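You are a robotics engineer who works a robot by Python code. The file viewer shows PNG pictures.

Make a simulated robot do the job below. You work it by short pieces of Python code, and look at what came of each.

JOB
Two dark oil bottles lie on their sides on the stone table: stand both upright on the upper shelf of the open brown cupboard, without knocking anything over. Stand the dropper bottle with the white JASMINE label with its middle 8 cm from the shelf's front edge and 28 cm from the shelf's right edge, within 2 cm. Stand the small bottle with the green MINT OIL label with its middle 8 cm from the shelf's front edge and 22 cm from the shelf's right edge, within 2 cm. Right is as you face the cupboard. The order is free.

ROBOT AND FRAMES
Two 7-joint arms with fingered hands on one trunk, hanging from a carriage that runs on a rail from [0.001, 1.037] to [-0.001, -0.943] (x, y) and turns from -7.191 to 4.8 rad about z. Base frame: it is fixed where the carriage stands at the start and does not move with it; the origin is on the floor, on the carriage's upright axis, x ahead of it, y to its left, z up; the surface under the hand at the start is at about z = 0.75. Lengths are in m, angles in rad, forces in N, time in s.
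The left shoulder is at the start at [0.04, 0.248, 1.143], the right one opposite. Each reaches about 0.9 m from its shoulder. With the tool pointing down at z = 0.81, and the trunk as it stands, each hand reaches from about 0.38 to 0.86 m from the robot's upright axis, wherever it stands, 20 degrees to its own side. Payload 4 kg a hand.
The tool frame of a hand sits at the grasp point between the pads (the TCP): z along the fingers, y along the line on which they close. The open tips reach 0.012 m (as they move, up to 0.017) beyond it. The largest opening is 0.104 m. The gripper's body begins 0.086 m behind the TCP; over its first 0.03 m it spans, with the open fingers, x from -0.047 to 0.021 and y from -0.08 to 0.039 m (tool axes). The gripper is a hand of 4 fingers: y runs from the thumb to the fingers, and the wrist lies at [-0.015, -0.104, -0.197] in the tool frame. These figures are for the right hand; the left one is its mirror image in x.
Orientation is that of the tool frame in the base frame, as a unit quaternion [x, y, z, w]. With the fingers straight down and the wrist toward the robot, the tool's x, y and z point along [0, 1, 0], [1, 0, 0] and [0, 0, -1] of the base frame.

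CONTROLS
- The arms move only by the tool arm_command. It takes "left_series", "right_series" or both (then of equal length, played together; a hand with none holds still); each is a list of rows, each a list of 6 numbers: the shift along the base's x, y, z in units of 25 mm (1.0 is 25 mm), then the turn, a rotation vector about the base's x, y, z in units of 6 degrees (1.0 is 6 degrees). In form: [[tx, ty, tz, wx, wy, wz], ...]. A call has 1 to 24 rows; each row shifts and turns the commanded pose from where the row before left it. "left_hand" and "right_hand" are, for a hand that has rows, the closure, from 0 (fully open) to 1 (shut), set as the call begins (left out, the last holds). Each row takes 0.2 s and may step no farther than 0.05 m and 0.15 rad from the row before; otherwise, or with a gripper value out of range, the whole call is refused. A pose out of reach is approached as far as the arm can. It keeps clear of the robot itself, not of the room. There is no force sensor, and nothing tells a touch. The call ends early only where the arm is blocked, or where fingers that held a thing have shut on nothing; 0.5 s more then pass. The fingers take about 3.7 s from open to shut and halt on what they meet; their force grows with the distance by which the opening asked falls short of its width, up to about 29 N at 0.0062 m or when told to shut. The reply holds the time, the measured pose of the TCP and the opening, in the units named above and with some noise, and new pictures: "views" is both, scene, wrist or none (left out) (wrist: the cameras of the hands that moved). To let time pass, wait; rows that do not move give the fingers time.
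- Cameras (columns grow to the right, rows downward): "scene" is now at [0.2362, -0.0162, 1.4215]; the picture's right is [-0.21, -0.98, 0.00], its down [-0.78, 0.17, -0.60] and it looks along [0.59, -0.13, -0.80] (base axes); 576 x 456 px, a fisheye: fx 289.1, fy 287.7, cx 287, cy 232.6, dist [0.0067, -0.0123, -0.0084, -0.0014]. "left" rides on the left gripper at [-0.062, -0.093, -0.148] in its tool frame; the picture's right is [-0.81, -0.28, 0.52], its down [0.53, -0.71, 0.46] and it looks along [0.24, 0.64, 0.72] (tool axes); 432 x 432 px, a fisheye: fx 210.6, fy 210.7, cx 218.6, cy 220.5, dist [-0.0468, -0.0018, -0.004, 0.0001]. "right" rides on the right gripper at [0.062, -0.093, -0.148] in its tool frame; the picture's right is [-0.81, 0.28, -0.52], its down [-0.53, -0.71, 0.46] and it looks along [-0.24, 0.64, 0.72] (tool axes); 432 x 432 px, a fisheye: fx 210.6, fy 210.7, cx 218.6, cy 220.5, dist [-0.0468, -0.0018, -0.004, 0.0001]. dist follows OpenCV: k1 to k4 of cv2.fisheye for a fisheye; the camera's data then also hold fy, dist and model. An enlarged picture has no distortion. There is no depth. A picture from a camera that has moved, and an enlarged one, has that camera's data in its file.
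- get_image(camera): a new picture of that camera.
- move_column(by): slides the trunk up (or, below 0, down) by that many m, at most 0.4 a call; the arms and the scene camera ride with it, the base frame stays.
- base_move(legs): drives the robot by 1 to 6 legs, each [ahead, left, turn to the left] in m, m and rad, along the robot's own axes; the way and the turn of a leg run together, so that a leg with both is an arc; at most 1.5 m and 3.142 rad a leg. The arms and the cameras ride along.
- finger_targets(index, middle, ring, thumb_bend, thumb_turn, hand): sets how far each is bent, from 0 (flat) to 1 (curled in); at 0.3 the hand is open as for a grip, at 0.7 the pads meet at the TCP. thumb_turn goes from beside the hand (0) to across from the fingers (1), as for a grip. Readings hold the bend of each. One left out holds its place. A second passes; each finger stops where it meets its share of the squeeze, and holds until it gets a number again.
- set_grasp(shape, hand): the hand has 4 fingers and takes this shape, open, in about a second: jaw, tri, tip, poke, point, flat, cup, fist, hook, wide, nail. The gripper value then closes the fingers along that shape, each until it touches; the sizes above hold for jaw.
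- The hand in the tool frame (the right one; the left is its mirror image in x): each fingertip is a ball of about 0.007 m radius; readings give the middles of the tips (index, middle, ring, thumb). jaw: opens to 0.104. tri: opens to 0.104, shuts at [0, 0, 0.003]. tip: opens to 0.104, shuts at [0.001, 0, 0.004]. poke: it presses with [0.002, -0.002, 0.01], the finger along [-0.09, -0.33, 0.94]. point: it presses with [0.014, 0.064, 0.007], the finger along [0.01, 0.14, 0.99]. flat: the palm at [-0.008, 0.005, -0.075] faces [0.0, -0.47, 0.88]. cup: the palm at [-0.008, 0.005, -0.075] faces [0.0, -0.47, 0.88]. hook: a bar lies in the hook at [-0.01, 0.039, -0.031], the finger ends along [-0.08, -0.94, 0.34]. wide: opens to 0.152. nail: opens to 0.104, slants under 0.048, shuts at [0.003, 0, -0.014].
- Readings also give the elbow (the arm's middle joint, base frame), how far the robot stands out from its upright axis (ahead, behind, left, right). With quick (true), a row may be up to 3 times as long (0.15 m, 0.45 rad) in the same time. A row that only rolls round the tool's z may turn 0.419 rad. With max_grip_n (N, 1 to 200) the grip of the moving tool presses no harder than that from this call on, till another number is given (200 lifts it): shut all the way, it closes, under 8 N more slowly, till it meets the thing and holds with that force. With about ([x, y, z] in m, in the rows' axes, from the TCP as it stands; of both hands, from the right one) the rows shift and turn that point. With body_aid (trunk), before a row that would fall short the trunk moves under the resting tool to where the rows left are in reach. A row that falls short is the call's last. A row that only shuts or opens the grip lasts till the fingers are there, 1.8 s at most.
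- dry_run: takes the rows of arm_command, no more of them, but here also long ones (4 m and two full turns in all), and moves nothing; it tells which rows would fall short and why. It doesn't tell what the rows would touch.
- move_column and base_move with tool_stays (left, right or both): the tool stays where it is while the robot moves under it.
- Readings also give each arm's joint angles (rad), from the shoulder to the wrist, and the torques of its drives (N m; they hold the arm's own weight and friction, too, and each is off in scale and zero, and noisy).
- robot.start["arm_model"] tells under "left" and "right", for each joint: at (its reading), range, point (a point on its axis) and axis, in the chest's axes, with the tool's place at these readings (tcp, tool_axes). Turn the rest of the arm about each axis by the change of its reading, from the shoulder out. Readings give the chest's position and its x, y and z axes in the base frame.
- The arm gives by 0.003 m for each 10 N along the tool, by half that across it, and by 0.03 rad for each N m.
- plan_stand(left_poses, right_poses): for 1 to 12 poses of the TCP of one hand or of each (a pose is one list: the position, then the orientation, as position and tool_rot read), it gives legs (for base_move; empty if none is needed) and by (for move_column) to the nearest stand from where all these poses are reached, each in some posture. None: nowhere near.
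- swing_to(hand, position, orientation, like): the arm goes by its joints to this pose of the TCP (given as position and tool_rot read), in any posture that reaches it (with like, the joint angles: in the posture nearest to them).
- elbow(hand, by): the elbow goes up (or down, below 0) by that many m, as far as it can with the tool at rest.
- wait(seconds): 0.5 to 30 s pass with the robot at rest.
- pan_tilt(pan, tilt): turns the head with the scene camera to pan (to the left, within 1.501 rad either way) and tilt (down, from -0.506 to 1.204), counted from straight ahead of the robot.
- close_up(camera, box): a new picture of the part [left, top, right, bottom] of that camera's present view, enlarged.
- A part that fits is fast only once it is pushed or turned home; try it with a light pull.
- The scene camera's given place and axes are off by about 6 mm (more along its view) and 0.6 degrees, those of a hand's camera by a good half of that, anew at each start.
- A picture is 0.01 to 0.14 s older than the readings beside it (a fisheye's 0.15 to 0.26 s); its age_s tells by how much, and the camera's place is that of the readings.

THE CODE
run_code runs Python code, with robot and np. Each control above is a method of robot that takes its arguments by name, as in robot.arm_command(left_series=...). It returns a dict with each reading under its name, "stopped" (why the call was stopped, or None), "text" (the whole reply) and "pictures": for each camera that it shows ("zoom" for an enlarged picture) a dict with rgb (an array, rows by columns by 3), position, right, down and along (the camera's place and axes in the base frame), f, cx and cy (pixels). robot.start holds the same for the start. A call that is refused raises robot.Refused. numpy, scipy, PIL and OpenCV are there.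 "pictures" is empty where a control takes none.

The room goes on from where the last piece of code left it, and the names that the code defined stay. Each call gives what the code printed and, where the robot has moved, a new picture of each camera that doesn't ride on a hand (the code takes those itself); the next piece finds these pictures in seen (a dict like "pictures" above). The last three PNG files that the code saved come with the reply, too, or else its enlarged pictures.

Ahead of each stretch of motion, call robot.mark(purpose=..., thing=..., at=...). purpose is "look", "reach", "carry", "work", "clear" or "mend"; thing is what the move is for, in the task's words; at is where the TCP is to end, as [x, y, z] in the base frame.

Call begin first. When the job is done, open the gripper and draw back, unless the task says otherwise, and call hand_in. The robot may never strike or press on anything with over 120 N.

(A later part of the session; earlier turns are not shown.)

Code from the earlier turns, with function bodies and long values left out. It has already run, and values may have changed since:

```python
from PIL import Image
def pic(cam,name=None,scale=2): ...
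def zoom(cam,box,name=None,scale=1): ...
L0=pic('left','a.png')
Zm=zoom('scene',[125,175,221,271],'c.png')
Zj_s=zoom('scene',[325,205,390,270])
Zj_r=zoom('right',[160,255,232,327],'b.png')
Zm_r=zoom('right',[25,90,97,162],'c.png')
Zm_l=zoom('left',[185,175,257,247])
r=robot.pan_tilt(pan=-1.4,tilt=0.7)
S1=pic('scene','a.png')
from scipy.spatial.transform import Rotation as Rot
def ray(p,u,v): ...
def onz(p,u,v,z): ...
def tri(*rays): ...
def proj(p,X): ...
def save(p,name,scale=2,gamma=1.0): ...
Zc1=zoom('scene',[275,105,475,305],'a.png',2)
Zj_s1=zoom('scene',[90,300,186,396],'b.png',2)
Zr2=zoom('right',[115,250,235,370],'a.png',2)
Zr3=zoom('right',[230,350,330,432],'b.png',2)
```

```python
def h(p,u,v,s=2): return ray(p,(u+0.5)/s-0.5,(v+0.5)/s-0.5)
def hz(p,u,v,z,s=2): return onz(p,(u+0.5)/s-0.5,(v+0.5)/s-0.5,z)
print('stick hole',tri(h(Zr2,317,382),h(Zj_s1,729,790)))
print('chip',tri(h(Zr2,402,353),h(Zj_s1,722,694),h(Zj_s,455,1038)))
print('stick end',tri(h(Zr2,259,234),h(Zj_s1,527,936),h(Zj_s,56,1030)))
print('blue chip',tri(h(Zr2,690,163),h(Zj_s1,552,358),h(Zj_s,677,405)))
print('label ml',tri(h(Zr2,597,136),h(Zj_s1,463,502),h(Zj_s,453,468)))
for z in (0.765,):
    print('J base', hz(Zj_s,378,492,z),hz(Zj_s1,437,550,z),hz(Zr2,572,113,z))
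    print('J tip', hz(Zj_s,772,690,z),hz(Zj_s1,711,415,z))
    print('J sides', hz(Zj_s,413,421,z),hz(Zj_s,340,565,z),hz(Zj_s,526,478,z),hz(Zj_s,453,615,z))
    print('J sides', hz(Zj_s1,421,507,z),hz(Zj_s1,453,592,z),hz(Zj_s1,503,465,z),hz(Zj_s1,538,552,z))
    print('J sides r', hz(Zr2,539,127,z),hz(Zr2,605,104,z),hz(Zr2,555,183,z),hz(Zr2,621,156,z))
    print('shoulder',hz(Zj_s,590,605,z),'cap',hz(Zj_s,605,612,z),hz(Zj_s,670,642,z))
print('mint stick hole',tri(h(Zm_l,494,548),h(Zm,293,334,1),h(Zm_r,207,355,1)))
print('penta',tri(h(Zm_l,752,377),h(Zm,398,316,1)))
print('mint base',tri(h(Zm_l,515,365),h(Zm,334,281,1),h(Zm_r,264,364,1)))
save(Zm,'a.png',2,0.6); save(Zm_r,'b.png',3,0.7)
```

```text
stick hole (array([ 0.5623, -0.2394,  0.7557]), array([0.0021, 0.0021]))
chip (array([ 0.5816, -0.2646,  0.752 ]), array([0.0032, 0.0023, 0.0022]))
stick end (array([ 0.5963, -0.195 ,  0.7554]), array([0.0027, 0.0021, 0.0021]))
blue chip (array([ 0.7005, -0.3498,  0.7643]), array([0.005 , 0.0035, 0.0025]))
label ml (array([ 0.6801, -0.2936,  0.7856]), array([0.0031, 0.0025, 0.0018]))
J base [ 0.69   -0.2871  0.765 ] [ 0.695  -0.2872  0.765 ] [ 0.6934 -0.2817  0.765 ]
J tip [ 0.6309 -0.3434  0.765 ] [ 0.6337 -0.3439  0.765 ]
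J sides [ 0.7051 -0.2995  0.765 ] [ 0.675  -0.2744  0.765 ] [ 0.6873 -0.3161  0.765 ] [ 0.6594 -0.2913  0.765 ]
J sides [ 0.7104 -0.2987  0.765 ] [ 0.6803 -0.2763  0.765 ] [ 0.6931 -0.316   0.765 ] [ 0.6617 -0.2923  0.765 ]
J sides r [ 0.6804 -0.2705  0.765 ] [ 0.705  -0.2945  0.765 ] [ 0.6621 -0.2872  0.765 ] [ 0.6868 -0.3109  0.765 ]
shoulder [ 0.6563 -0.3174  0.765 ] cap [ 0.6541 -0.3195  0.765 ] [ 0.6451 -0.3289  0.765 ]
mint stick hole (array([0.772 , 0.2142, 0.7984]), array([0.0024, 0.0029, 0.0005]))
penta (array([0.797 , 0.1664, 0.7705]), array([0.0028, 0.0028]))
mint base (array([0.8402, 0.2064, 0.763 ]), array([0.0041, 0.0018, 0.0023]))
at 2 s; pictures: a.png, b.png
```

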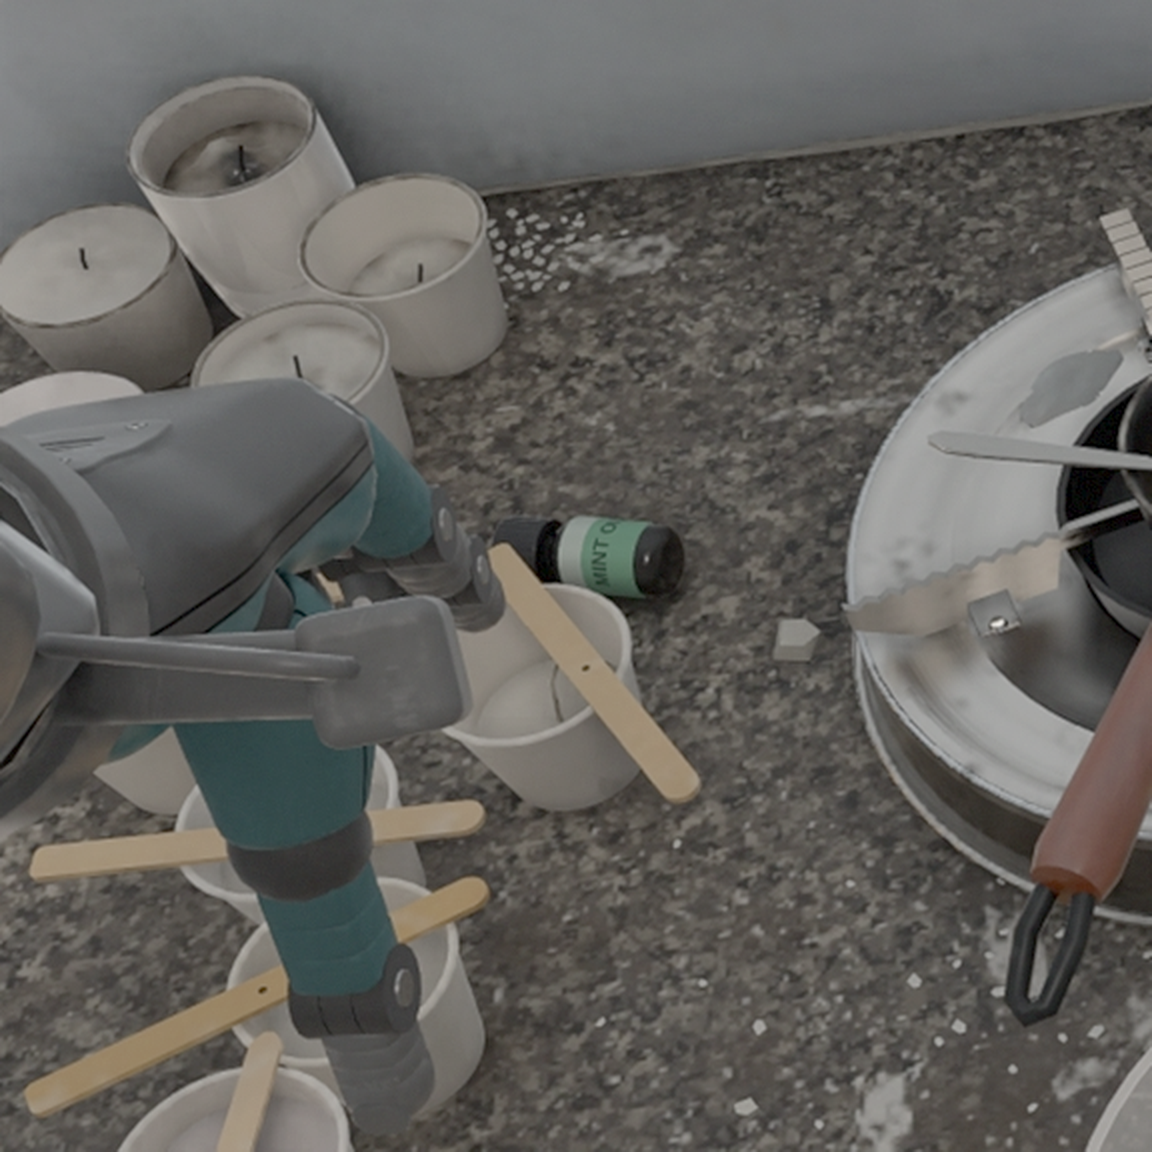

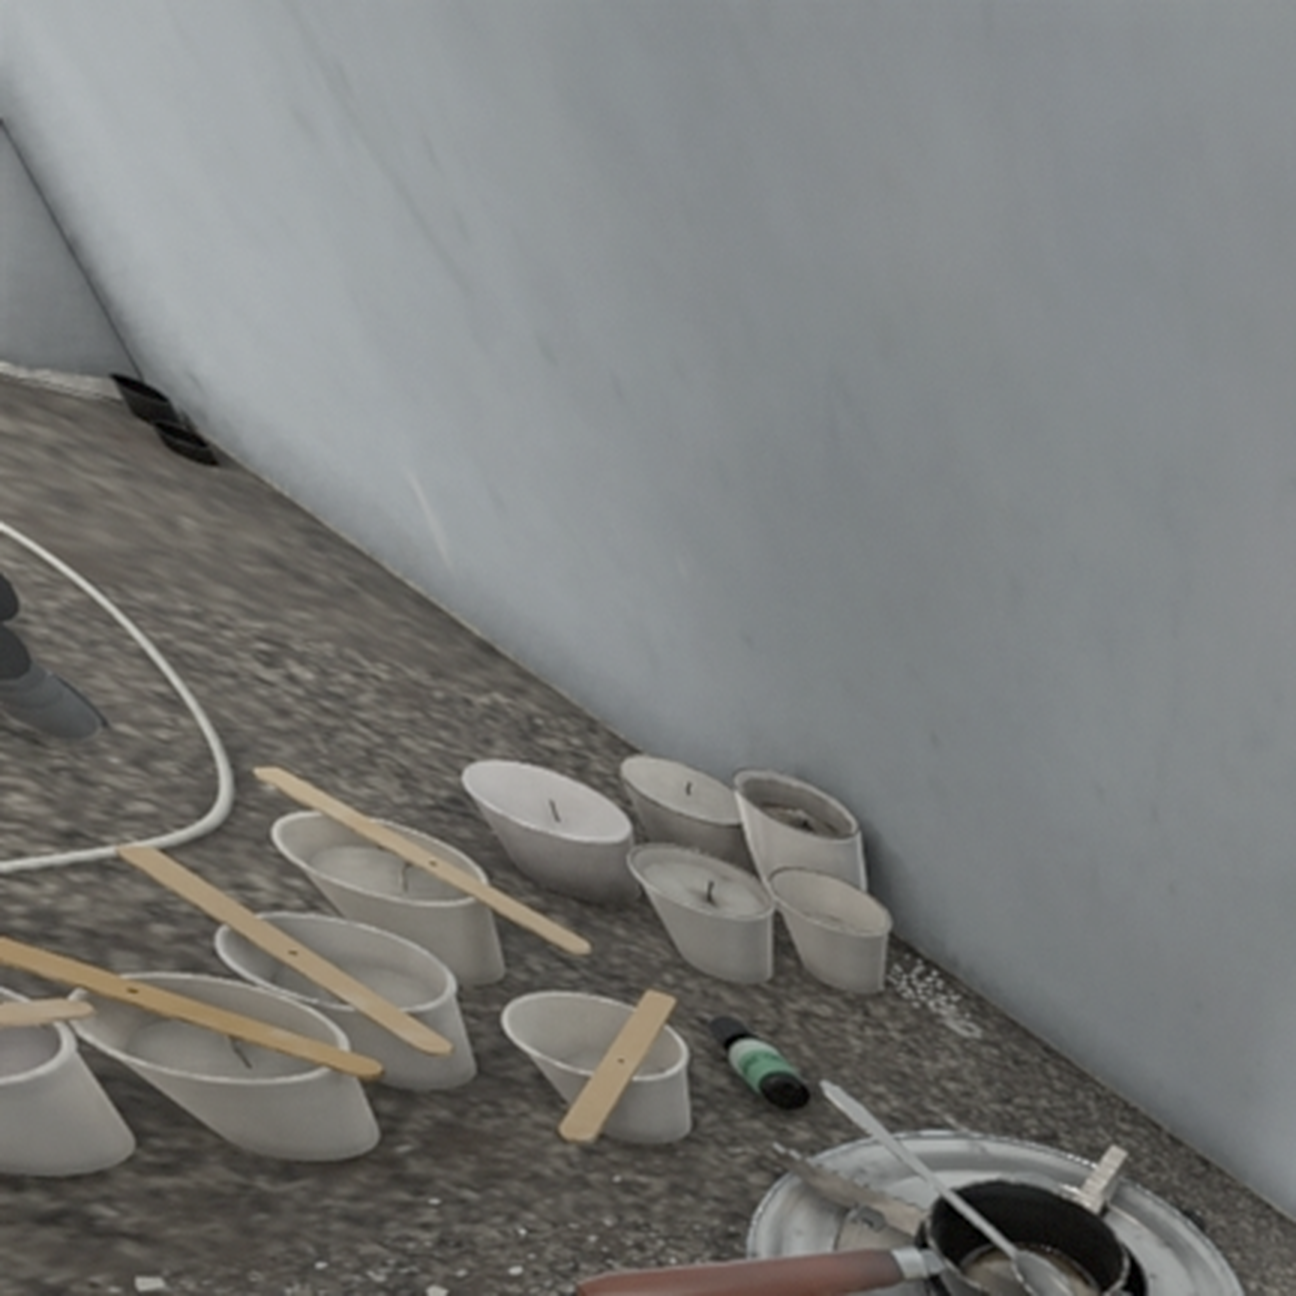

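```python
z=0.763
print('M base',hz(Zm,662,563,z),hz(Zm_l,508,365,z),hz(Zm_r,787,1093,z,3))
print('M top',hz(Zm,510,548,z),hz(Zm_r,722,1025,z,3))
print('M sides',hz(Zm,646,522,z),hz(Zm,640,598,z),hz(Zm,580,516,z),hz(Zm_l,472,313,z),hz(Zm_l,510,425,z))
print('stick ends',tri(h(Zm,497,548),h(Zm_r,662,993,3)),tri(h(Zm,688,795),h(Zm_r,576,1137,3),h(Zm_l,757,683)))
print('cup rim pts',[hz(Zm_l,u,v,0.797) for u,v in [(460,435),(548,520),(350,730),(268,620),(490,665)]])
print('wicks',tri(h(Zm,296,357),h(Zm_r,711,881,3)),tri(h(Zm,83,248),h(Zm_r,690,782,3)))
print('candle rim', [hz(Zm,u,v,0.8) for u,v in [(388,345),(300,302),(195,372)]], [hz(Zm_r,u,v,0.8,3) for u,v in [(628,855),(772,908),(690,900),(720,860)]])
print('candle2 rim', [hz(Zm,u,v,0.8) for u,v in [(300,255),(487,215),(400,295),(400,175)]])
print('spoon end',tri(h(Zm,930,440),h(Zm_r,824,1082,3)))
print('stove prong',tri(h(Zm,845,607),h(Zm_r,775,1147,3)))
print('stove rim',[hz(Zm,u,v,0.8) for u,v in [(850,560),(880,440),(870,700)]])
print('wall',hz(Zm,600,180,0.752),hz(Zm,1100,110,0.752))
print('stick2 end',hz(Zm_r,588,948,0.8,3))
print('clear cup bottom',[hz(Zj_s,u,v,0.754) for u,v in [(582,490),(905,530),(720,378),(770,635)]])
for z in (0.79,0.8,0.81):
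  print(z,'clear cup rim',[hz(Zj_s,u,v,z) for u,v in [(550,330),(1046,400),(780,178),(850,562)]])
  print('   ',[hz(Zj_r,u,v,z,1) for u,v in [(247,170),(262,115),(330,73)]])
print('table edge',hz(S1,533,610,0.752),hz(S1,460,905,0.752),hz(S1,180,560,0.752))
# cupboard
print('TL front',tri(h(Zc1,66,455),h(Zr3,585,745)))
print('TL back',tri(h(Zc1,120,305),h(Zr3,718,768)))
print('pink',tri(h(Zc1,212,655),h(Zr3,352,777)))
for z in (0.7,0.75,0.8):
    print(z,[hz(Zc1,u,v,z) for u,v in [(66,455),(120,305),(897,524),(795,351)]])
```

```text
M base [0.8429 0.2085 0.763 ] [0.8356 0.2067 0.763 ] [0.8407 0.2095 0.763 ]
M top [0.8584 0.2535 0.763 ] [0.8569 0.2589 0.763 ]
M sides [0.8605 0.2137 0.763 ] [0.8303 0.2144 0.763 ] [0.8671 0.2335 0.763 ] [0.8528 0.209  0.763 ] [0.8224 0.2112 0.763 ]
stick ends (array([0.8191, 0.2399, 0.8042]), array([0.0008, 0.0008])) (array([0.7229, 0.1852, 0.7997]), array([0.002 , 0.0021, 0.0039]))
cup rim pts [array([0.7955, 0.2114, 0.797 ]), array([0.7688, 0.2033, 0.797 ]), array([0.7542, 0.2481, 0.797 ]), array([0.7844, 0.2558, 0.797 ]), array([0.75  , 0.2217, 0.797 ])]
wicks (array([0.9126, 0.3055, 0.8001]), array([0.0011, 0.0011])) (array([0.9751, 0.3753, 0.7995]), array([0.0015, 0.0015]))
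candle rim [array([0.9138, 0.2794, 0.8   ]), array([0.9383, 0.3073, 0.8   ]), array([0.9142, 0.3349, 0.8   ])] [array([0.8904, 0.3266, 0.8   ]), array([0.9219, 0.2818, 0.8   ]), array([0.8888, 0.2943, 0.8   ]), array([0.9301, 0.3175, 0.8   ])]
candle2 rim [array([0.9596, 0.3094, 0.8   ]), array([0.966, 0.254, 0.8  ]), array([0.935 , 0.2776, 0.8   ]), array([0.9906, 0.2822, 0.8   ])]
spoon end (array([0.7675, 0.1039, 0.8746]), array([0.0004, 0.0004]))
stove prong (array([0.7713, 0.1422, 0.8103]), array([0.001, 0.001]))
stove rim [array([0.7988, 0.1437, 0.8   ]), array([0.8437, 0.1348, 0.8   ]), array([0.747 , 0.1387, 0.8   ])]
wall [1.0321 0.2383 0.752 ] [1.0324 0.0692 0.752 ]
stick2 end [0.82   0.2756 0.8   ]
clear cup bottom [array([ 0.6898, -0.3308,  0.754 ]), array([ 0.6676, -0.3886,  0.754 ]), array([ 0.7107, -0.3678,  0.754 ]), array([ 0.6495, -0.3534,  0.754 ])]
0.79 clear cup rim [array([ 0.7028, -0.3216,  0.79  ]), array([ 0.6674, -0.4067,  0.79  ]), array([ 0.7299, -0.3793,  0.79  ]), array([ 0.6396, -0.3558,  0.79  ])]
    [array([ 0.6703, -0.3147,  0.79  ]), array([ 0.6936, -0.3126,  0.79  ]), array([ 0.7261, -0.3355,  0.79  ])]
0.8 clear cup rim [array([ 0.6954, -0.3168,  0.8   ]), array([ 0.6605, -0.4005,  0.8   ]), array([ 0.7221, -0.3735,  0.8   ]), array([ 0.6332, -0.3504,  0.8   ])]
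    [array([ 0.6661, -0.311 ,  0.8   ]), array([ 0.6889, -0.309 ,  0.8   ]), array([ 0.7205, -0.3313,  0.8   ])]
0.81 clear cup rim [array([ 0.6881, -0.3119,  0.81  ]), array([ 0.6537, -0.3944,  0.81  ]), array([ 0.7143, -0.3678,  0.81  ]), array([ 0.6268, -0.345 ,  0.81  ])]
    [array([ 0.662 , -0.3073,  0.81  ]), array([ 0.6841, -0.3053,  0.81  ]), array([ 0.7149, -0.327 ,  0.81  ])]
table edge [ 0.3171 -0.5605  0.752 ] [ 0.3097 -0.1314  0.752 ] [ 0.9688 -0.5101  0.752 ]
TL front (array([ 0.3815, -1.3352,  0.7828]), array([0.0011, 0.0011]))
TL back (array([ 0.3812, -1.7597,  0.7801]), array([0.0012, 0.0012]))
pink (array([ 0.2099, -1.4444,  0.4594]), array([0.0036, 0.0036]))
0.7 [array([ 0.4066, -1.4904,  0.7   ]), array([ 0.4052, -1.9599,  0.7   ]), array([-0.5184, -1.4868,  0.7   ]), array([-0.5245, -1.9544,  0.7   ])]
0.75 [array([ 0.391 , -1.3956,  0.75  ]), array([ 0.3896, -1.8334,  0.75  ]), array([-0.4715, -1.3923,  0.75  ]), array([-0.4772, -1.8283,  0.75  ])]
0.8 [array([ 0.3753, -1.3009,  0.8   ]), array([ 0.3741, -1.7069,  0.8   ]), array([-0.4246, -1.2978,  0.8   ]), array([-0.4299, -1.7021,  0.8   ])]
at 2 s; pictures: none, as the robot has not moved
```

```python
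o,d=h(Zc1,747,790); print('shelf FR', o+d*(-0.425-o[0])/d[0])
o,d=h(Zc1,688,608); print('shelf BR', o+d*(-0.425-o[0])/d[0])
print('door R top end',hz(S1,997,492,0.765),'door L',hz(Zr3,373,714,0.765),hz(Zr3,378,750,0.765))
rd=robot.get_image(camera='right')
def T(rd,hand): return np.array(rd[hand+'_position']),Rot.from_quat(rd[hand+'_tool_rot'])
P,Rr=T(robot.start,'right')
x,e=tri(h(Zj_s,655,62),h(Zj_s1,190,378),h(Zr2,620,260)); print('IP cap',Rr.inv().apply(x-P),e)
robot.mark(purpose='look',thing='small bottle with the green MINT OIL label',at=[0.605,-0.234,1.022])
r=robot.pan_tilt(pan=0.2,tilt=0.85)
robot.mark(purpose='reach',thing='small bottle with the green MINT OIL label',at=[0.847,0.23,0.765])
r=robot.set_grasp(shape='tri',hand='right')
print(r['text'])
S2=pic('scene','a.png')
u,v=proj(S2,[0.83,0.25,0.78]); Zm2=zoom('scene',[u-45,v-45,u+45,v+45]); save(Zm2,'b.png',2,0.6)
R1=pic('right','c.png')
```

```text
shelf FR [-0.425  -1.3513  0.4137]
shelf BR [-0.425  -1.7235  0.4216]
door R top end [-0.5732 -0.9408  0.765 ] door L [ 0.3721 -0.9439  0.765 ] [ 0.3543 -0.9412  0.765 ]
IP cap [ 0.0089 -0.0507 -0.0212] [0.002  0.0023 0.0033]
time_s: 4.8
left_position: [0.6073, 0.1881, 0.9497]
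left_tool_rot: [0.707, 0.707, -0.001, 0.0]
left_finger_gap: 0.1037
left_shape: jaw
left_bend: [0.3, 0.3, 0.3, 0.3, 0.97]
left_fingertips: [[-0.0064, 0.0575, 0.0029], [0.0112, 0.0587, 0.0042], [0.0281, 0.0597, -0.0005], [-0.0001, -0.0589, 0.0014]]
left_joint angles: [1.045, 0.723, -0.901, 1.813, 0.754, -1.508, 0.82]
left_joint torques: [17.12, 3.57, 5.66, 4.76, -0.2, 0.56, 0.11]
left_elbow: [0.2733, 0.4477, 1.0295]
right_position: [0.6052, -0.2341, 1.0217]
right_tool_rot: [0.707, 0.707, 0.001, 0.0]
right_finger_gap: 0.102
right_shape: tri
right_bend: [0.31, 0.3, 0.93, 0.3, 0.97]
right_fingertips: [[0.0077, 0.0575, 0.0033], [-0.0089, 0.0589, 0.0041], [-0.0246, -0.0077, -0.0521], [0.0001, -0.06, 0.0025]]
right_joint angles: [1.384, 0.908, -1.134, 1.81, -2.1, 1.442, -2.316]
right_joint torques: [23.07, 1.15, 10.74, 0.54, -0.32, -0.62, 0.03]
right_elbow: [0.2602, -0.4872, 1.1155]
trunk travel left (down, up): [-0.265, 0.498]
robot x, y, heading: [0.0025, -0.0033, 0.001]
stands out: [0.684, 0.094, 0.527, 0.566]
chest position: [-0.0009, 0.0004, 1.1419]
chest axes: [[1.0, 0.0, 0.0], [0.0, 1.0, 0.0], [0.0, 0.0, 1.0]]
head pan, tilt: [0.201, 0.852]
at 5 s; pictures: scene, a.png, b.png, c.png
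```

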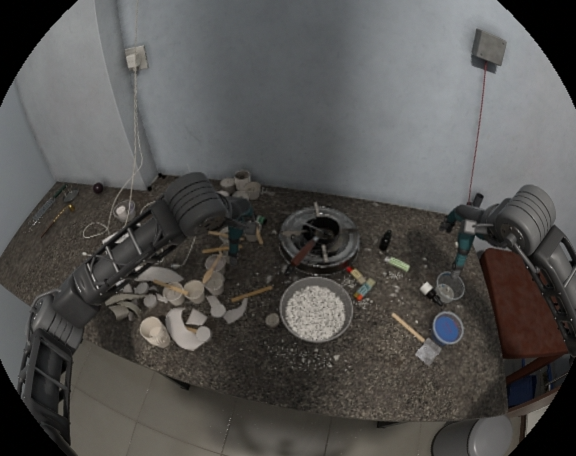

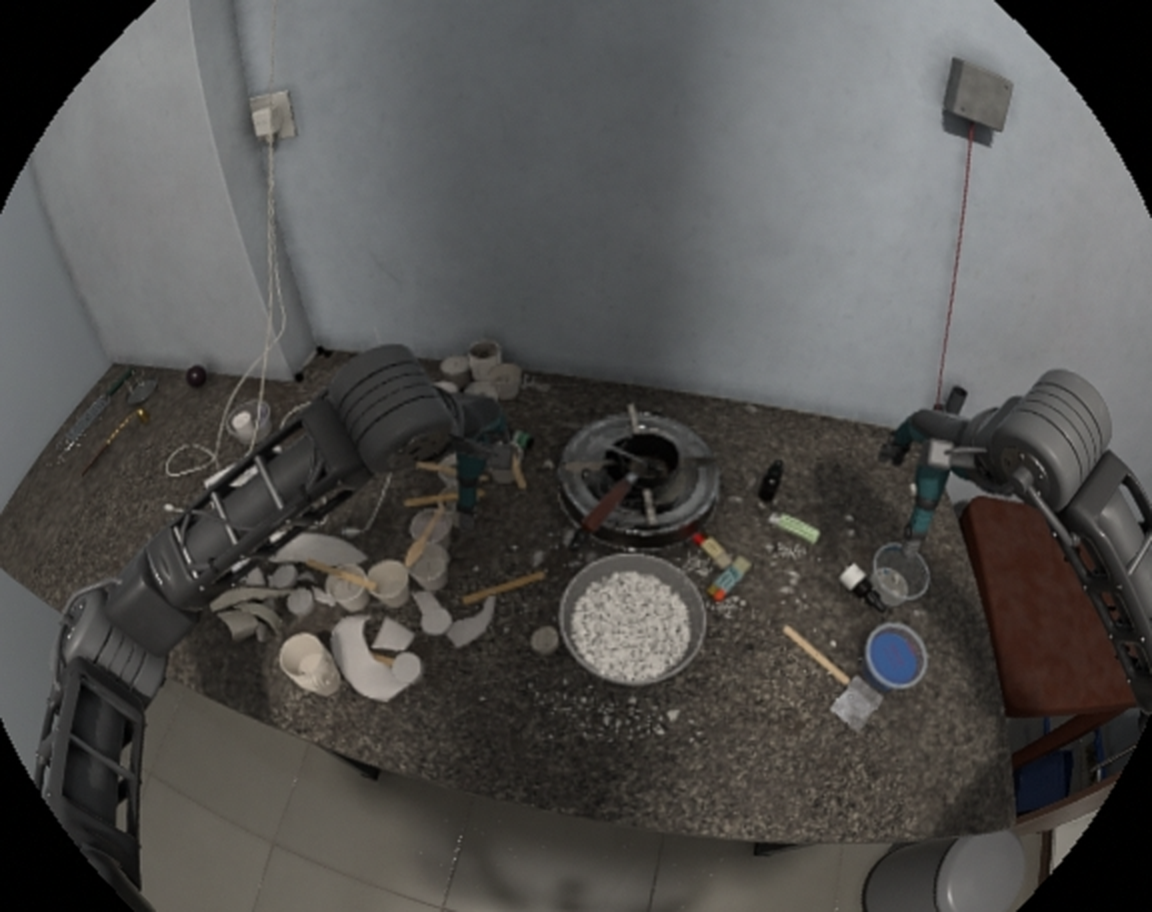

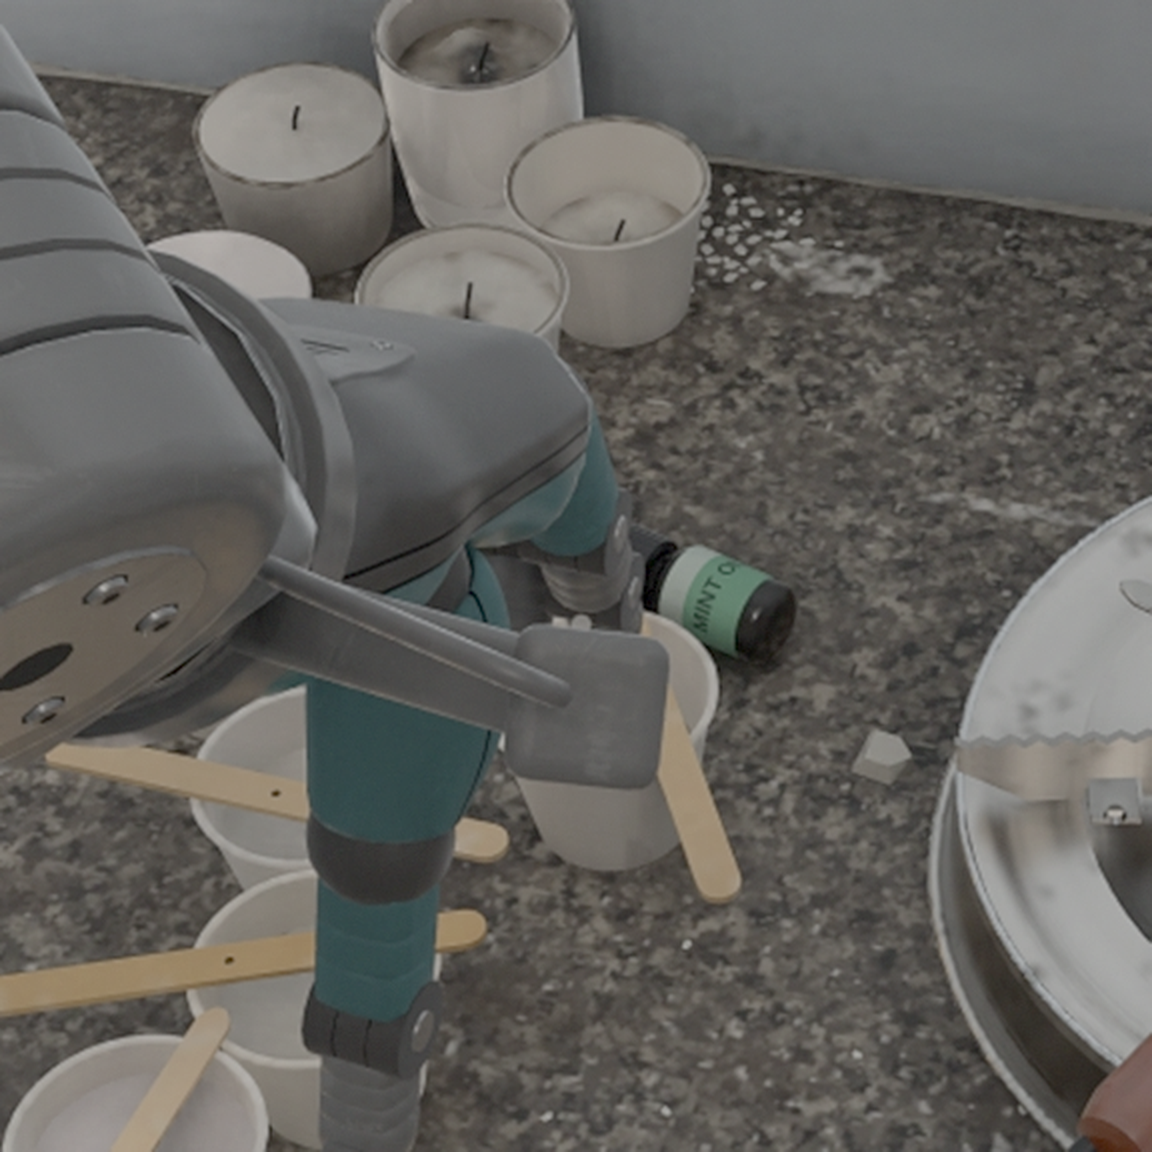

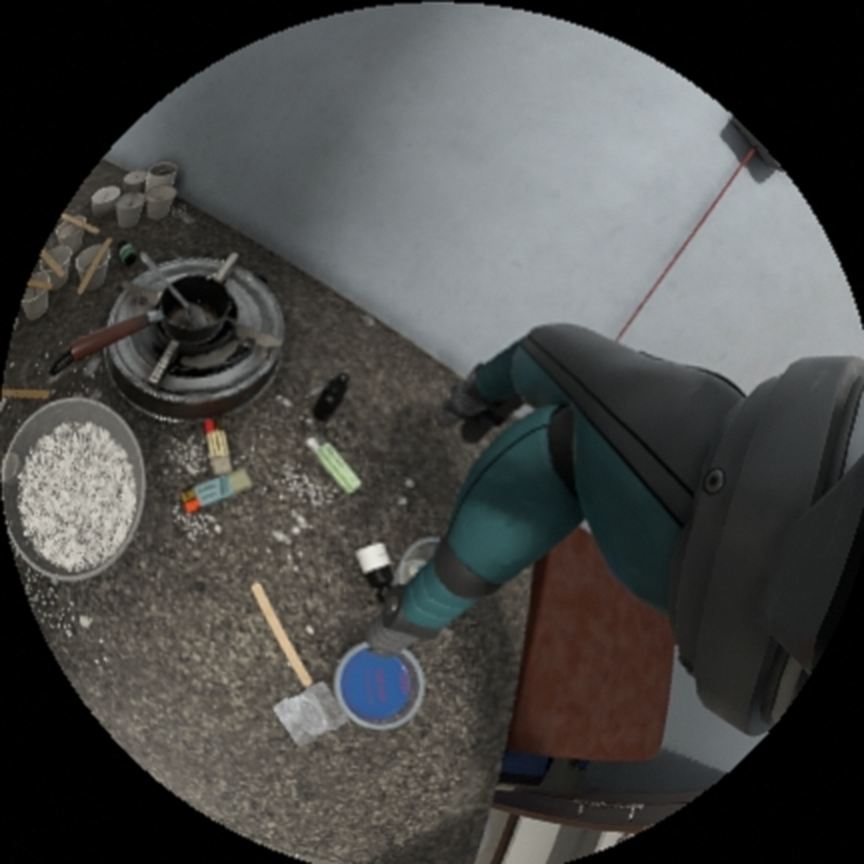

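```python
print('left wall',hz(S2,113,364,0.752),hz(S2,0,520,0.752),'pillar',hz(S2,293,380,0.752))
P,Rl=T(robot.start,'left')
for nm,rs in dict(PIP=[h(Zm2,621,530),h(Zm_l,176,236),h(Zm,445,523)],DIP=[h(Zm2,632,605),h(Zm_l,305,342),h(Zm,482,573)],IP=[h(Zm2,421,1030),h(Zm,403,988),h(L0,477,615)],tMCP=[h(Zm2,380,855),h(L0,405,585)],tbase=[h(Zm2,405,640),h(L0,345,490)]).items():
    x,e=tri(*rs); print(nm,Rl.inv().apply(x-P),e)
AM=robot.start['arm_model']
def fk(hand,q):
    m=AM[hand]; R=np.eye(3); t=np.zeros(3); pts=[]
    for i in range(7):
        a=np.array(m['axis'][i]); p_=np.array(m['point'][i]); pts.append(R@p_+t)
        Ri=Rot.from_rotvec(a/np.linalg.norm(a)*(q[i]-m['at'][i])).as_matrix()
        t=t+R@(p_-Ri@p_); R=R@Ri
    return R@np.array(m['tcp'])+t, R@np.array(m['tool_axes']).T, np.array(pts)
from scipy.optimize import least_squares
def ik(hand,P,R,stand,q0=None,w=0.01):
    y,th,zc=stand; Rc=Rot.from_euler('z',th); c=np.array([0,y,zc])
    Pl=Rc.inv().apply(P-c); Rm=(Rc.inv()*R).as_matrix()
    m=AM[hand]; lo,hi=np.array(m['range']).T
    q0=np.array(m['at'] if q0 is None else q0)
    def f(q):
        p_,r_,_=fk(hand,q)
        return np.r_[(p_-Pl)*10,Rot.from_matrix(r_@Rm.T).as_rotvec()*2,w*(q-q0)]
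    s=least_squares(f,np.clip(q0,lo+0.03,hi-0.03),bounds=(lo+0.02,hi-0.02))
    e=f(s.x); pts=Rc.apply(fk(hand,s.x)[2])+c
    return s.x,np.linalg.norm(e[:3])/10,np.linalg.norm(e[3:6])/2,pts
Z=np.array([0,0,1.])
def graspR(b,lean,hand,roll=0):
    b=np.array([b[0],b[1],0.]);b/=np.linalg.norm(b); a=np.radians(lean)
    z=-Z*np.cos(a)-b*np.sin(a); x=b*np.cos(a)-Z*np.sin(a)
    if hand=='left': x=-x
    R=Rot.from_matrix(np.c_[x,np.cross(z,x),z])
    return Rot.from_rotvec(b*np.radians(roll)*(1 if hand=='right' else -1))*R
Pm=np.array([0.847,0.23,0.765]); Rm_=graspR([0.345,0.94],30,'right',8)
print(Rm_.as_matrix(), Pm+Rm_.apply([-0.015,-0.104,-0.197]))
for y in (0.2,0.3,0.4,0.5):
  for th in (0.4,0.7,1.0):
    q,e1,e2,pts=ik('right',Pm,Rm_,(y,th,1.142)); print(y,th,q.round(2),round(e1,4),round(e2,3),pts[3])
print(robot.plan_stand(right_poses=[list(Pm)+list(Rm_.as_quat()),list(Pm+[0,0,0.15])+list(Rm_.as_quat())])['text'])
```

```text
left wall [0.9255 1.3589 0.752 ] [0.4103 1.3461 0.752 ] pillar [0.9311 0.7258 0.752 ]
PIP [-0.0078  0.0636 -0.0207] [0.0003 0.0016 0.0018]
DIP [-0.0108  0.0579 -0.0084] [0.0009 0.0018 0.0024]
IP [-0.0105 -0.0558 -0.0271] [0.0009 0.0009 0.0012]
tMCP [-0.0056 -0.0477 -0.0568] [0.0018 0.0018]
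tbase [ 0.0058 -0.006  -0.0578] [0.0023 0.0023]
[[ 0.2331  0.9296 -0.2854]
 [ 0.837  -0.3412 -0.4279]
 [-0.4951 -0.1392 -0.8576]] [0.8031 0.3372 0.9558]
0.2 0.4 [ 1.31  0.03 -1.51  0.18 -2.41  1.15 -2.23] 0.0475 0.242 [0.4142 0.1299 1.0586]
0.2 0.7 [ 1.28  0.33 -1.42  0.18 -2.4   1.3  -2.27] 0.0131 0.071 [0.4727 0.1738 1.055 ]
0.2 1.0 [ 1.12  0.99 -1.35  0.8  -2.3   1.5  -2.08] 0.0 0.0 [0.5449 0.1193 1.0583]
0.3 0.4 [ 1.3   0.14 -1.48  0.18 -2.41  1.16 -2.34] 0.0284 0.147 [0.4289 0.1948 1.0563]
0.3 0.7 [ 1.22  0.62 -1.4   0.49 -2.38  1.38 -2.27] 0.0 0.0 [0.4999 0.183  1.0511]
0.3 1.0 [ 1.02  1.26 -1.37  1.04 -2.23  1.43 -2.06] 0.0 0.0 [0.5435 0.1328 1.0804]
0.4 0.4 [ 1.29  0.27 -1.48  0.18 -2.37  1.14 -2.45] 0.0153 0.079 [0.4402 0.2542 1.0545]
0.4 0.7 [ 1.15  0.92 -1.38  0.79 -2.36  1.36 -2.26] 0.0 0.0 [0.5008 0.1848 1.0564]
0.4 1.0 [ 0.98  1.46 -1.46  1.14 -2.14  1.28 -2.09] 0.0 0.0 [0.5295 0.1741 1.1083]
0.5 0.4 [ 1.27  0.41 -1.43  0.18 -2.37  1.08 -2.56] 0.0087 0.044 [0.4464 0.3093 1.0535]
0.5 0.7 [ 1.08  1.11 -1.36  0.86 -2.31  1.26 -2.33] 0.0 0.0 [0.4872 0.2242 1.0663]
0.5 1.0 [ 0.97  1.61 -1.59  1.13 -2.05  1.09 -2.16] 0.0 0.0 [0.5128 0.237  1.1304]
legs: [[0.0003, 0.2237, 0.0], [0.0, 0.0, 1.571]]
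by: -0.1
at 5 s; pictures: scene
```

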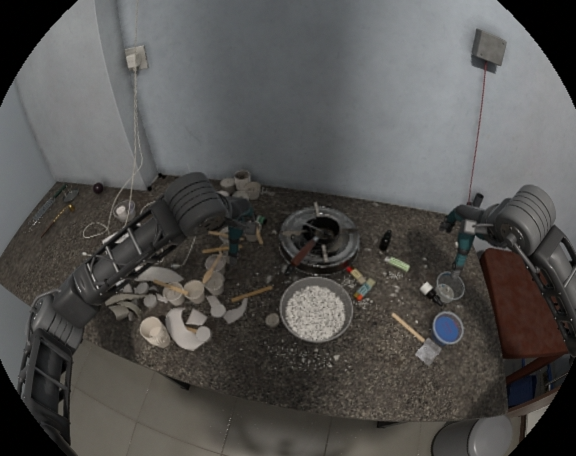

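```python
u,v=proj(S2,[0.68,-0.31,0.76]); Zj2=zoom('scene',[u-50,v-50,u+50,v+50])
robot.mark(purpose='reach',thing='small bottle with the green MINT OIL label',at=[0.847,0.23,0.765])
r=robot.base_move(legs=[[0,0.353,0],[0,0,0.9]])
print(r['stopped'])
r=robot.pan_tilt(pan=-1.1,tilt=0.8)
print(r['text'])
S3=pic('scene','a.png')
u,v=proj(S3,[0.83,0.25,0.78]); Zm3=zoom('scene',[u-45,v-45,u+45,v+45]); save(Zm3,'b.png',2,0.6)
```

```text
None
time_s: 11.1
left_position: [0.2294, 0.9478, 0.9502]
left_tool_rot: [0.328, 0.945, -0.001, 0.0]
left_finger_gap: 0.1037
left_shape: jaw
left_bend: [0.3, 0.3, 0.3, 0.3, 0.97]
left_fingertips: [[-0.0064, 0.0575, 0.0029], [0.0112, 0.0587, 0.0042], [0.0281, 0.0597, -0.0005], [-0.0001, -0.0589, 0.0014]]
left_joint angles: [1.045, 0.723, -0.901, 1.813, 0.754, -1.508, 0.82]
left_joint torques: [17.13, 3.55, 5.78, 4.7, -0.21, 0.59, 0.12]
left_elbow: [-0.177, 0.8445, 1.0295]
right_position: [0.5604, 0.6828, 1.022]
right_tool_rot: [0.329, 0.944, 0.0, 0.0]
right_finger_gap: 0.102
right_shape: tri
right_bend: [0.31, 0.3, 0.95, 0.3, 0.97]
right_fingertips: [[0.0083, 0.0578, 0.0026], [-0.0089, 0.0589, 0.0041], [-0.0251, -0.0065, -0.055], [0.0001, -0.06, 0.0025]]
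right_joint angles: [1.384, 0.906, -1.134, 1.81, -2.1, 1.442, -2.316]
right_joint torques: [23.66, 1.21, 9.81, 0.71, -0.46, -0.65, 0.03]
right_elbow: [0.5434, 0.2574, 1.114]
trunk travel left (down, up): [-0.265, 0.498]
robot x, y, heading: [-0.0011, 0.3519, 0.901]
stands out: [0.684, 0.094, 0.527, 0.566]
chest position: [0.0003, 0.3544, 1.1424]
chest axes: [[0.6211, 0.7837, 0.0], [-0.7837, 0.6211, 0.0], [0.0, 0.0, 1.0]]
head pan, tilt: [-1.098, 0.801]
at 11 s; pictures: scene, a.png, b.png
```

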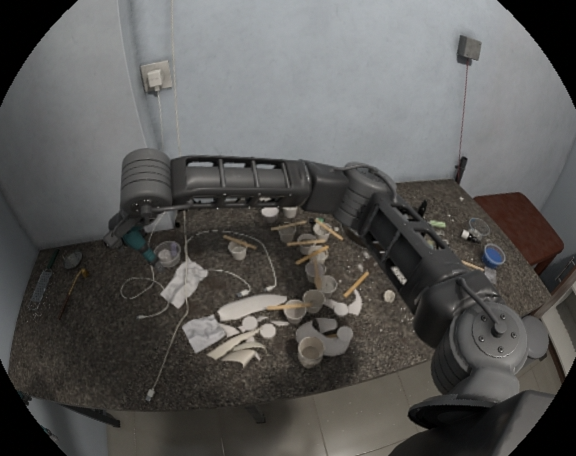

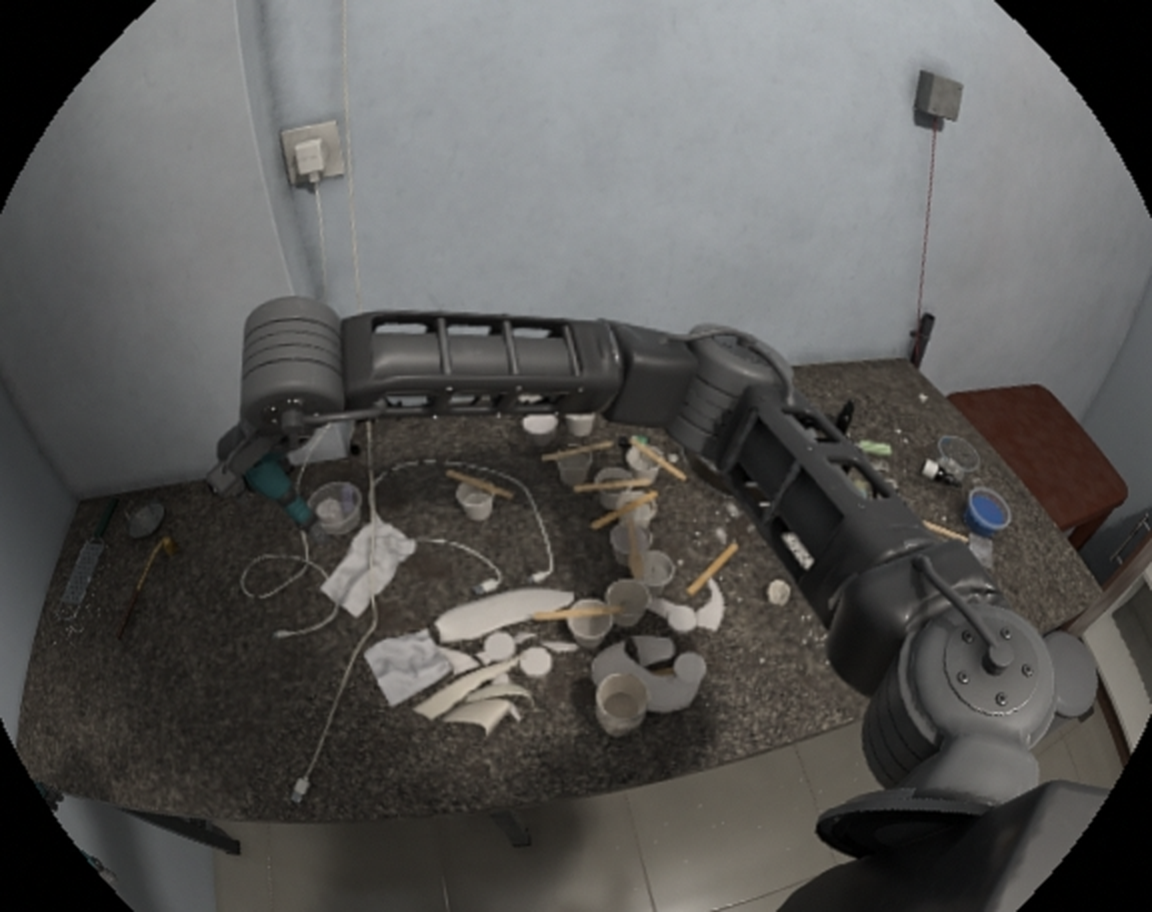

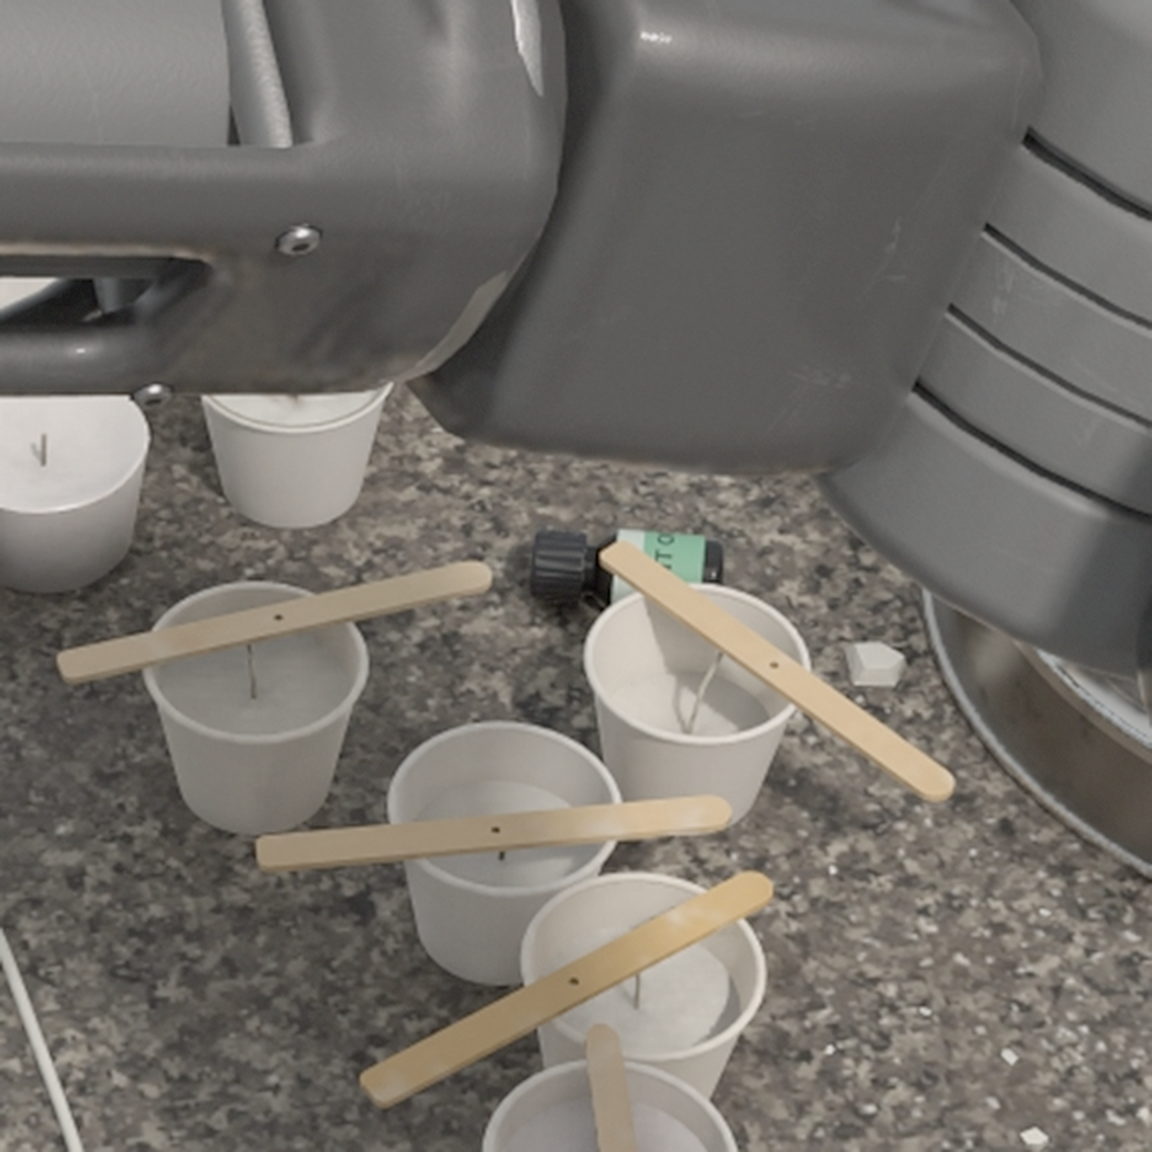

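```python
print('stick1 end',tri(h(Zm,497,548),h(Zm_r,662,993,3),h(Zm3,608,548)))
print('stick2 end',tri(h(Zm_r,588,949,3),h(Zm3,491,576)))
print('stick2 hole',tri(h(Zm_r,433,863,3),h(Zm3,278,617)))
print('stick1 hole',tri(h(Zm_l,494,548),h(Zm,585,668),h(Zm_r,621,1061,3),h(Zm3,774,664)))
print('M',hz(Zm3,535,568,0.763),hz(Zm3,721,572,0.763), tri(h(Zm3,535,568),h(Zm_r,724,1027,3)))
st=r
from scipy.spatial.transform import Slerp
def rows_for(P0,R0_,wps,v=0.035,w=0.11,smooth=1,n=None):
    Ps=[np.array(P0)]+[np.array(p_,float) for p_,_ in wps]; Rs=[R0_]+[r_ for _,r_ in wps]
    c=[max(np.linalg.norm(Ps[i+1]-Ps[i])/v,(Rs[i+1]*Rs[i].inv()).magnitude()/w,1e-6) for i in range(len(wps))]
    s=np.r_[0,np.cumsum(c)]
    if n is None: n=max(2,int(np.ceil(s[-1]))+1)
    wt=np.ones(n); 
    if n>=3: wt[0]=wt[-1]=0.5
    t=np.clip(np.r_[0,np.cumsum(wt)]/wt.sum()*s[-1],0,s[-1])
    Pt=np.array([np.interp(t,s,np.array(Ps)[:,k]) for k in range(3)]).T
    Rt=Slerp(s,Rot.concatenate(Rs))(t)
    return [list(map(float,np.r_[(Pt[i+1]-Pt[i])/0.025,(Rt[i+1]*Rt[i].inv()).as_rotvec()/np.radians(6)])) for i in range(n)]
def show(r,hand):
    print('stopped',r['stopped'],'t',r['time_s'],'pos',r[hand+'_position'],'rot',r[hand+'_tool_rot'],'gap',r[hand+'_finger_gap'])
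    print(' bend',r[hand+'_bend'],'tips',np.array(r[hand+'_fingertips']).tolist()); print(' q',r[hand+'_joint angles'],'elbow',r[hand+'_elbow'],'chest',r['chest position'])
def go(hand,wps,close=None,v=0.035,w=0.11,dry=False,n=None,**kw):
    global st
    P0,R0_=T(st,hand); rows=rows_for(P0,R0_,wps,v,w,n=n)
    if dry:
        print(len(rows),robot.dry_run(**{hand+'_series':rows})['text']); return
    for i in range(0,len(rows),24):
        a={hand+'_series':rows[i:i+24]}
        if close is not None and i==0: a[hand+'_hand']=close
        st=robot.arm_command(**a,**kw)
        if st['stopped']: break
    show(st,hand)
    P1,R1_=T(st,hand); print(' err',P1-wps[-1][0],np.degrees((R1_*wps[-1][1].inv()).as_rotvec()))
Rm_=graspR([0.345,0.94],25,'right',8)
Pm=np.array([0.847,0.23,0.765])
Hm=Pm-Rm_.apply([0,0,0.13])
go('right',[(Hm+[-0.03,0.06,0.06],Rm_),(Hm,Rm_)],dry=True)
```

```text
stick1 end (array([0.821 , 0.2421, 0.8011]), array([0.0018, 0.0007, 0.0015]))
stick2 end (array([0.8181, 0.2742, 0.7997]), array([0.0013, 0.0013]))
stick2 hole (array([0.8113, 0.3309, 0.8009]), array([0.0001, 0.0001]))
stick1 hole (array([0.771 , 0.2136, 0.8006]), array([0.0031, 0.0025, 0.0009, 0.0003]))
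M [0.8538 0.251  0.763 ] [0.8424 0.2022 0.763 ] (array([0.8514, 0.2521, 0.7671]), array([0.0012, 0.0012]))
17 every row is in reach
right fingertips at the last pose, as now bent (base frame): [[0.936, 0.262, 0.867], [0.932, 0.246, 0.873], [0.882, 0.275, 0.942], [0.824, 0.295, 0.888]]
at 11 s; pictures: scene
```

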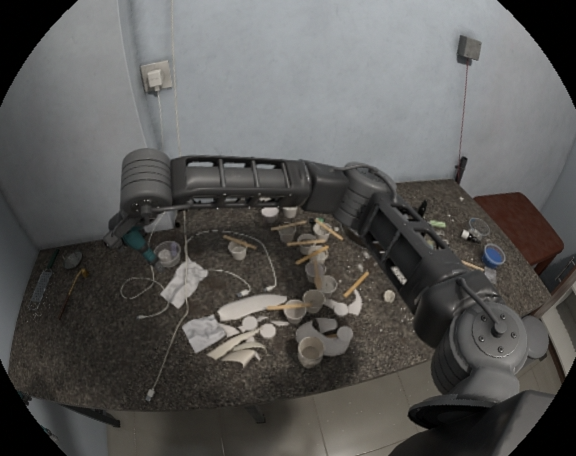

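```python
go('right',[(Hm+[-0.03,0.06,0.06],Rm_),(Hm,Rm_)],close=0.63)
R2=pic('right','a.png')
u,v=proj(R2,[0.845,0.24,0.775]); Zr4=zoom('right',[u-55,v-55,u+55,v+55]); save(Zr4,'b.png',3,0.6)
S4=pic('scene')
u,v=proj(S4,[0.84,0.27,0.85]); Zm4=zoom('scene',[u-45,v-45,u+45,v+45]); save(Zm4,'c.png',2,0.6)
```

```text
stopped None t 14.8 pos [0.8793, 0.2734, 0.8817] rot [0.789, 0.571, -0.218, 0.067] gap 0.0393
 bend [0.56, 0.55, 0.95, 0.54, 1.0] tips [[0.0092, 0.0264, 0.004], [-0.0084, 0.0269, 0.0028], [-0.0251, -0.0065, -0.055], [0.0004, -0.0268, 0.0032]]
 q [1.258, 1.161, -1.265, 0.948, -2.321, 1.557, -2.271] elbow [0.5369, 0.1731, 1.1031] chest [0.0003, 0.3542, 1.1424]
 err [-0.002  -0.0025  0.    ] [-0.0404  0.2597  0.1217]
at 15 s; pictures: scene, a.png, b.png, c.png
```

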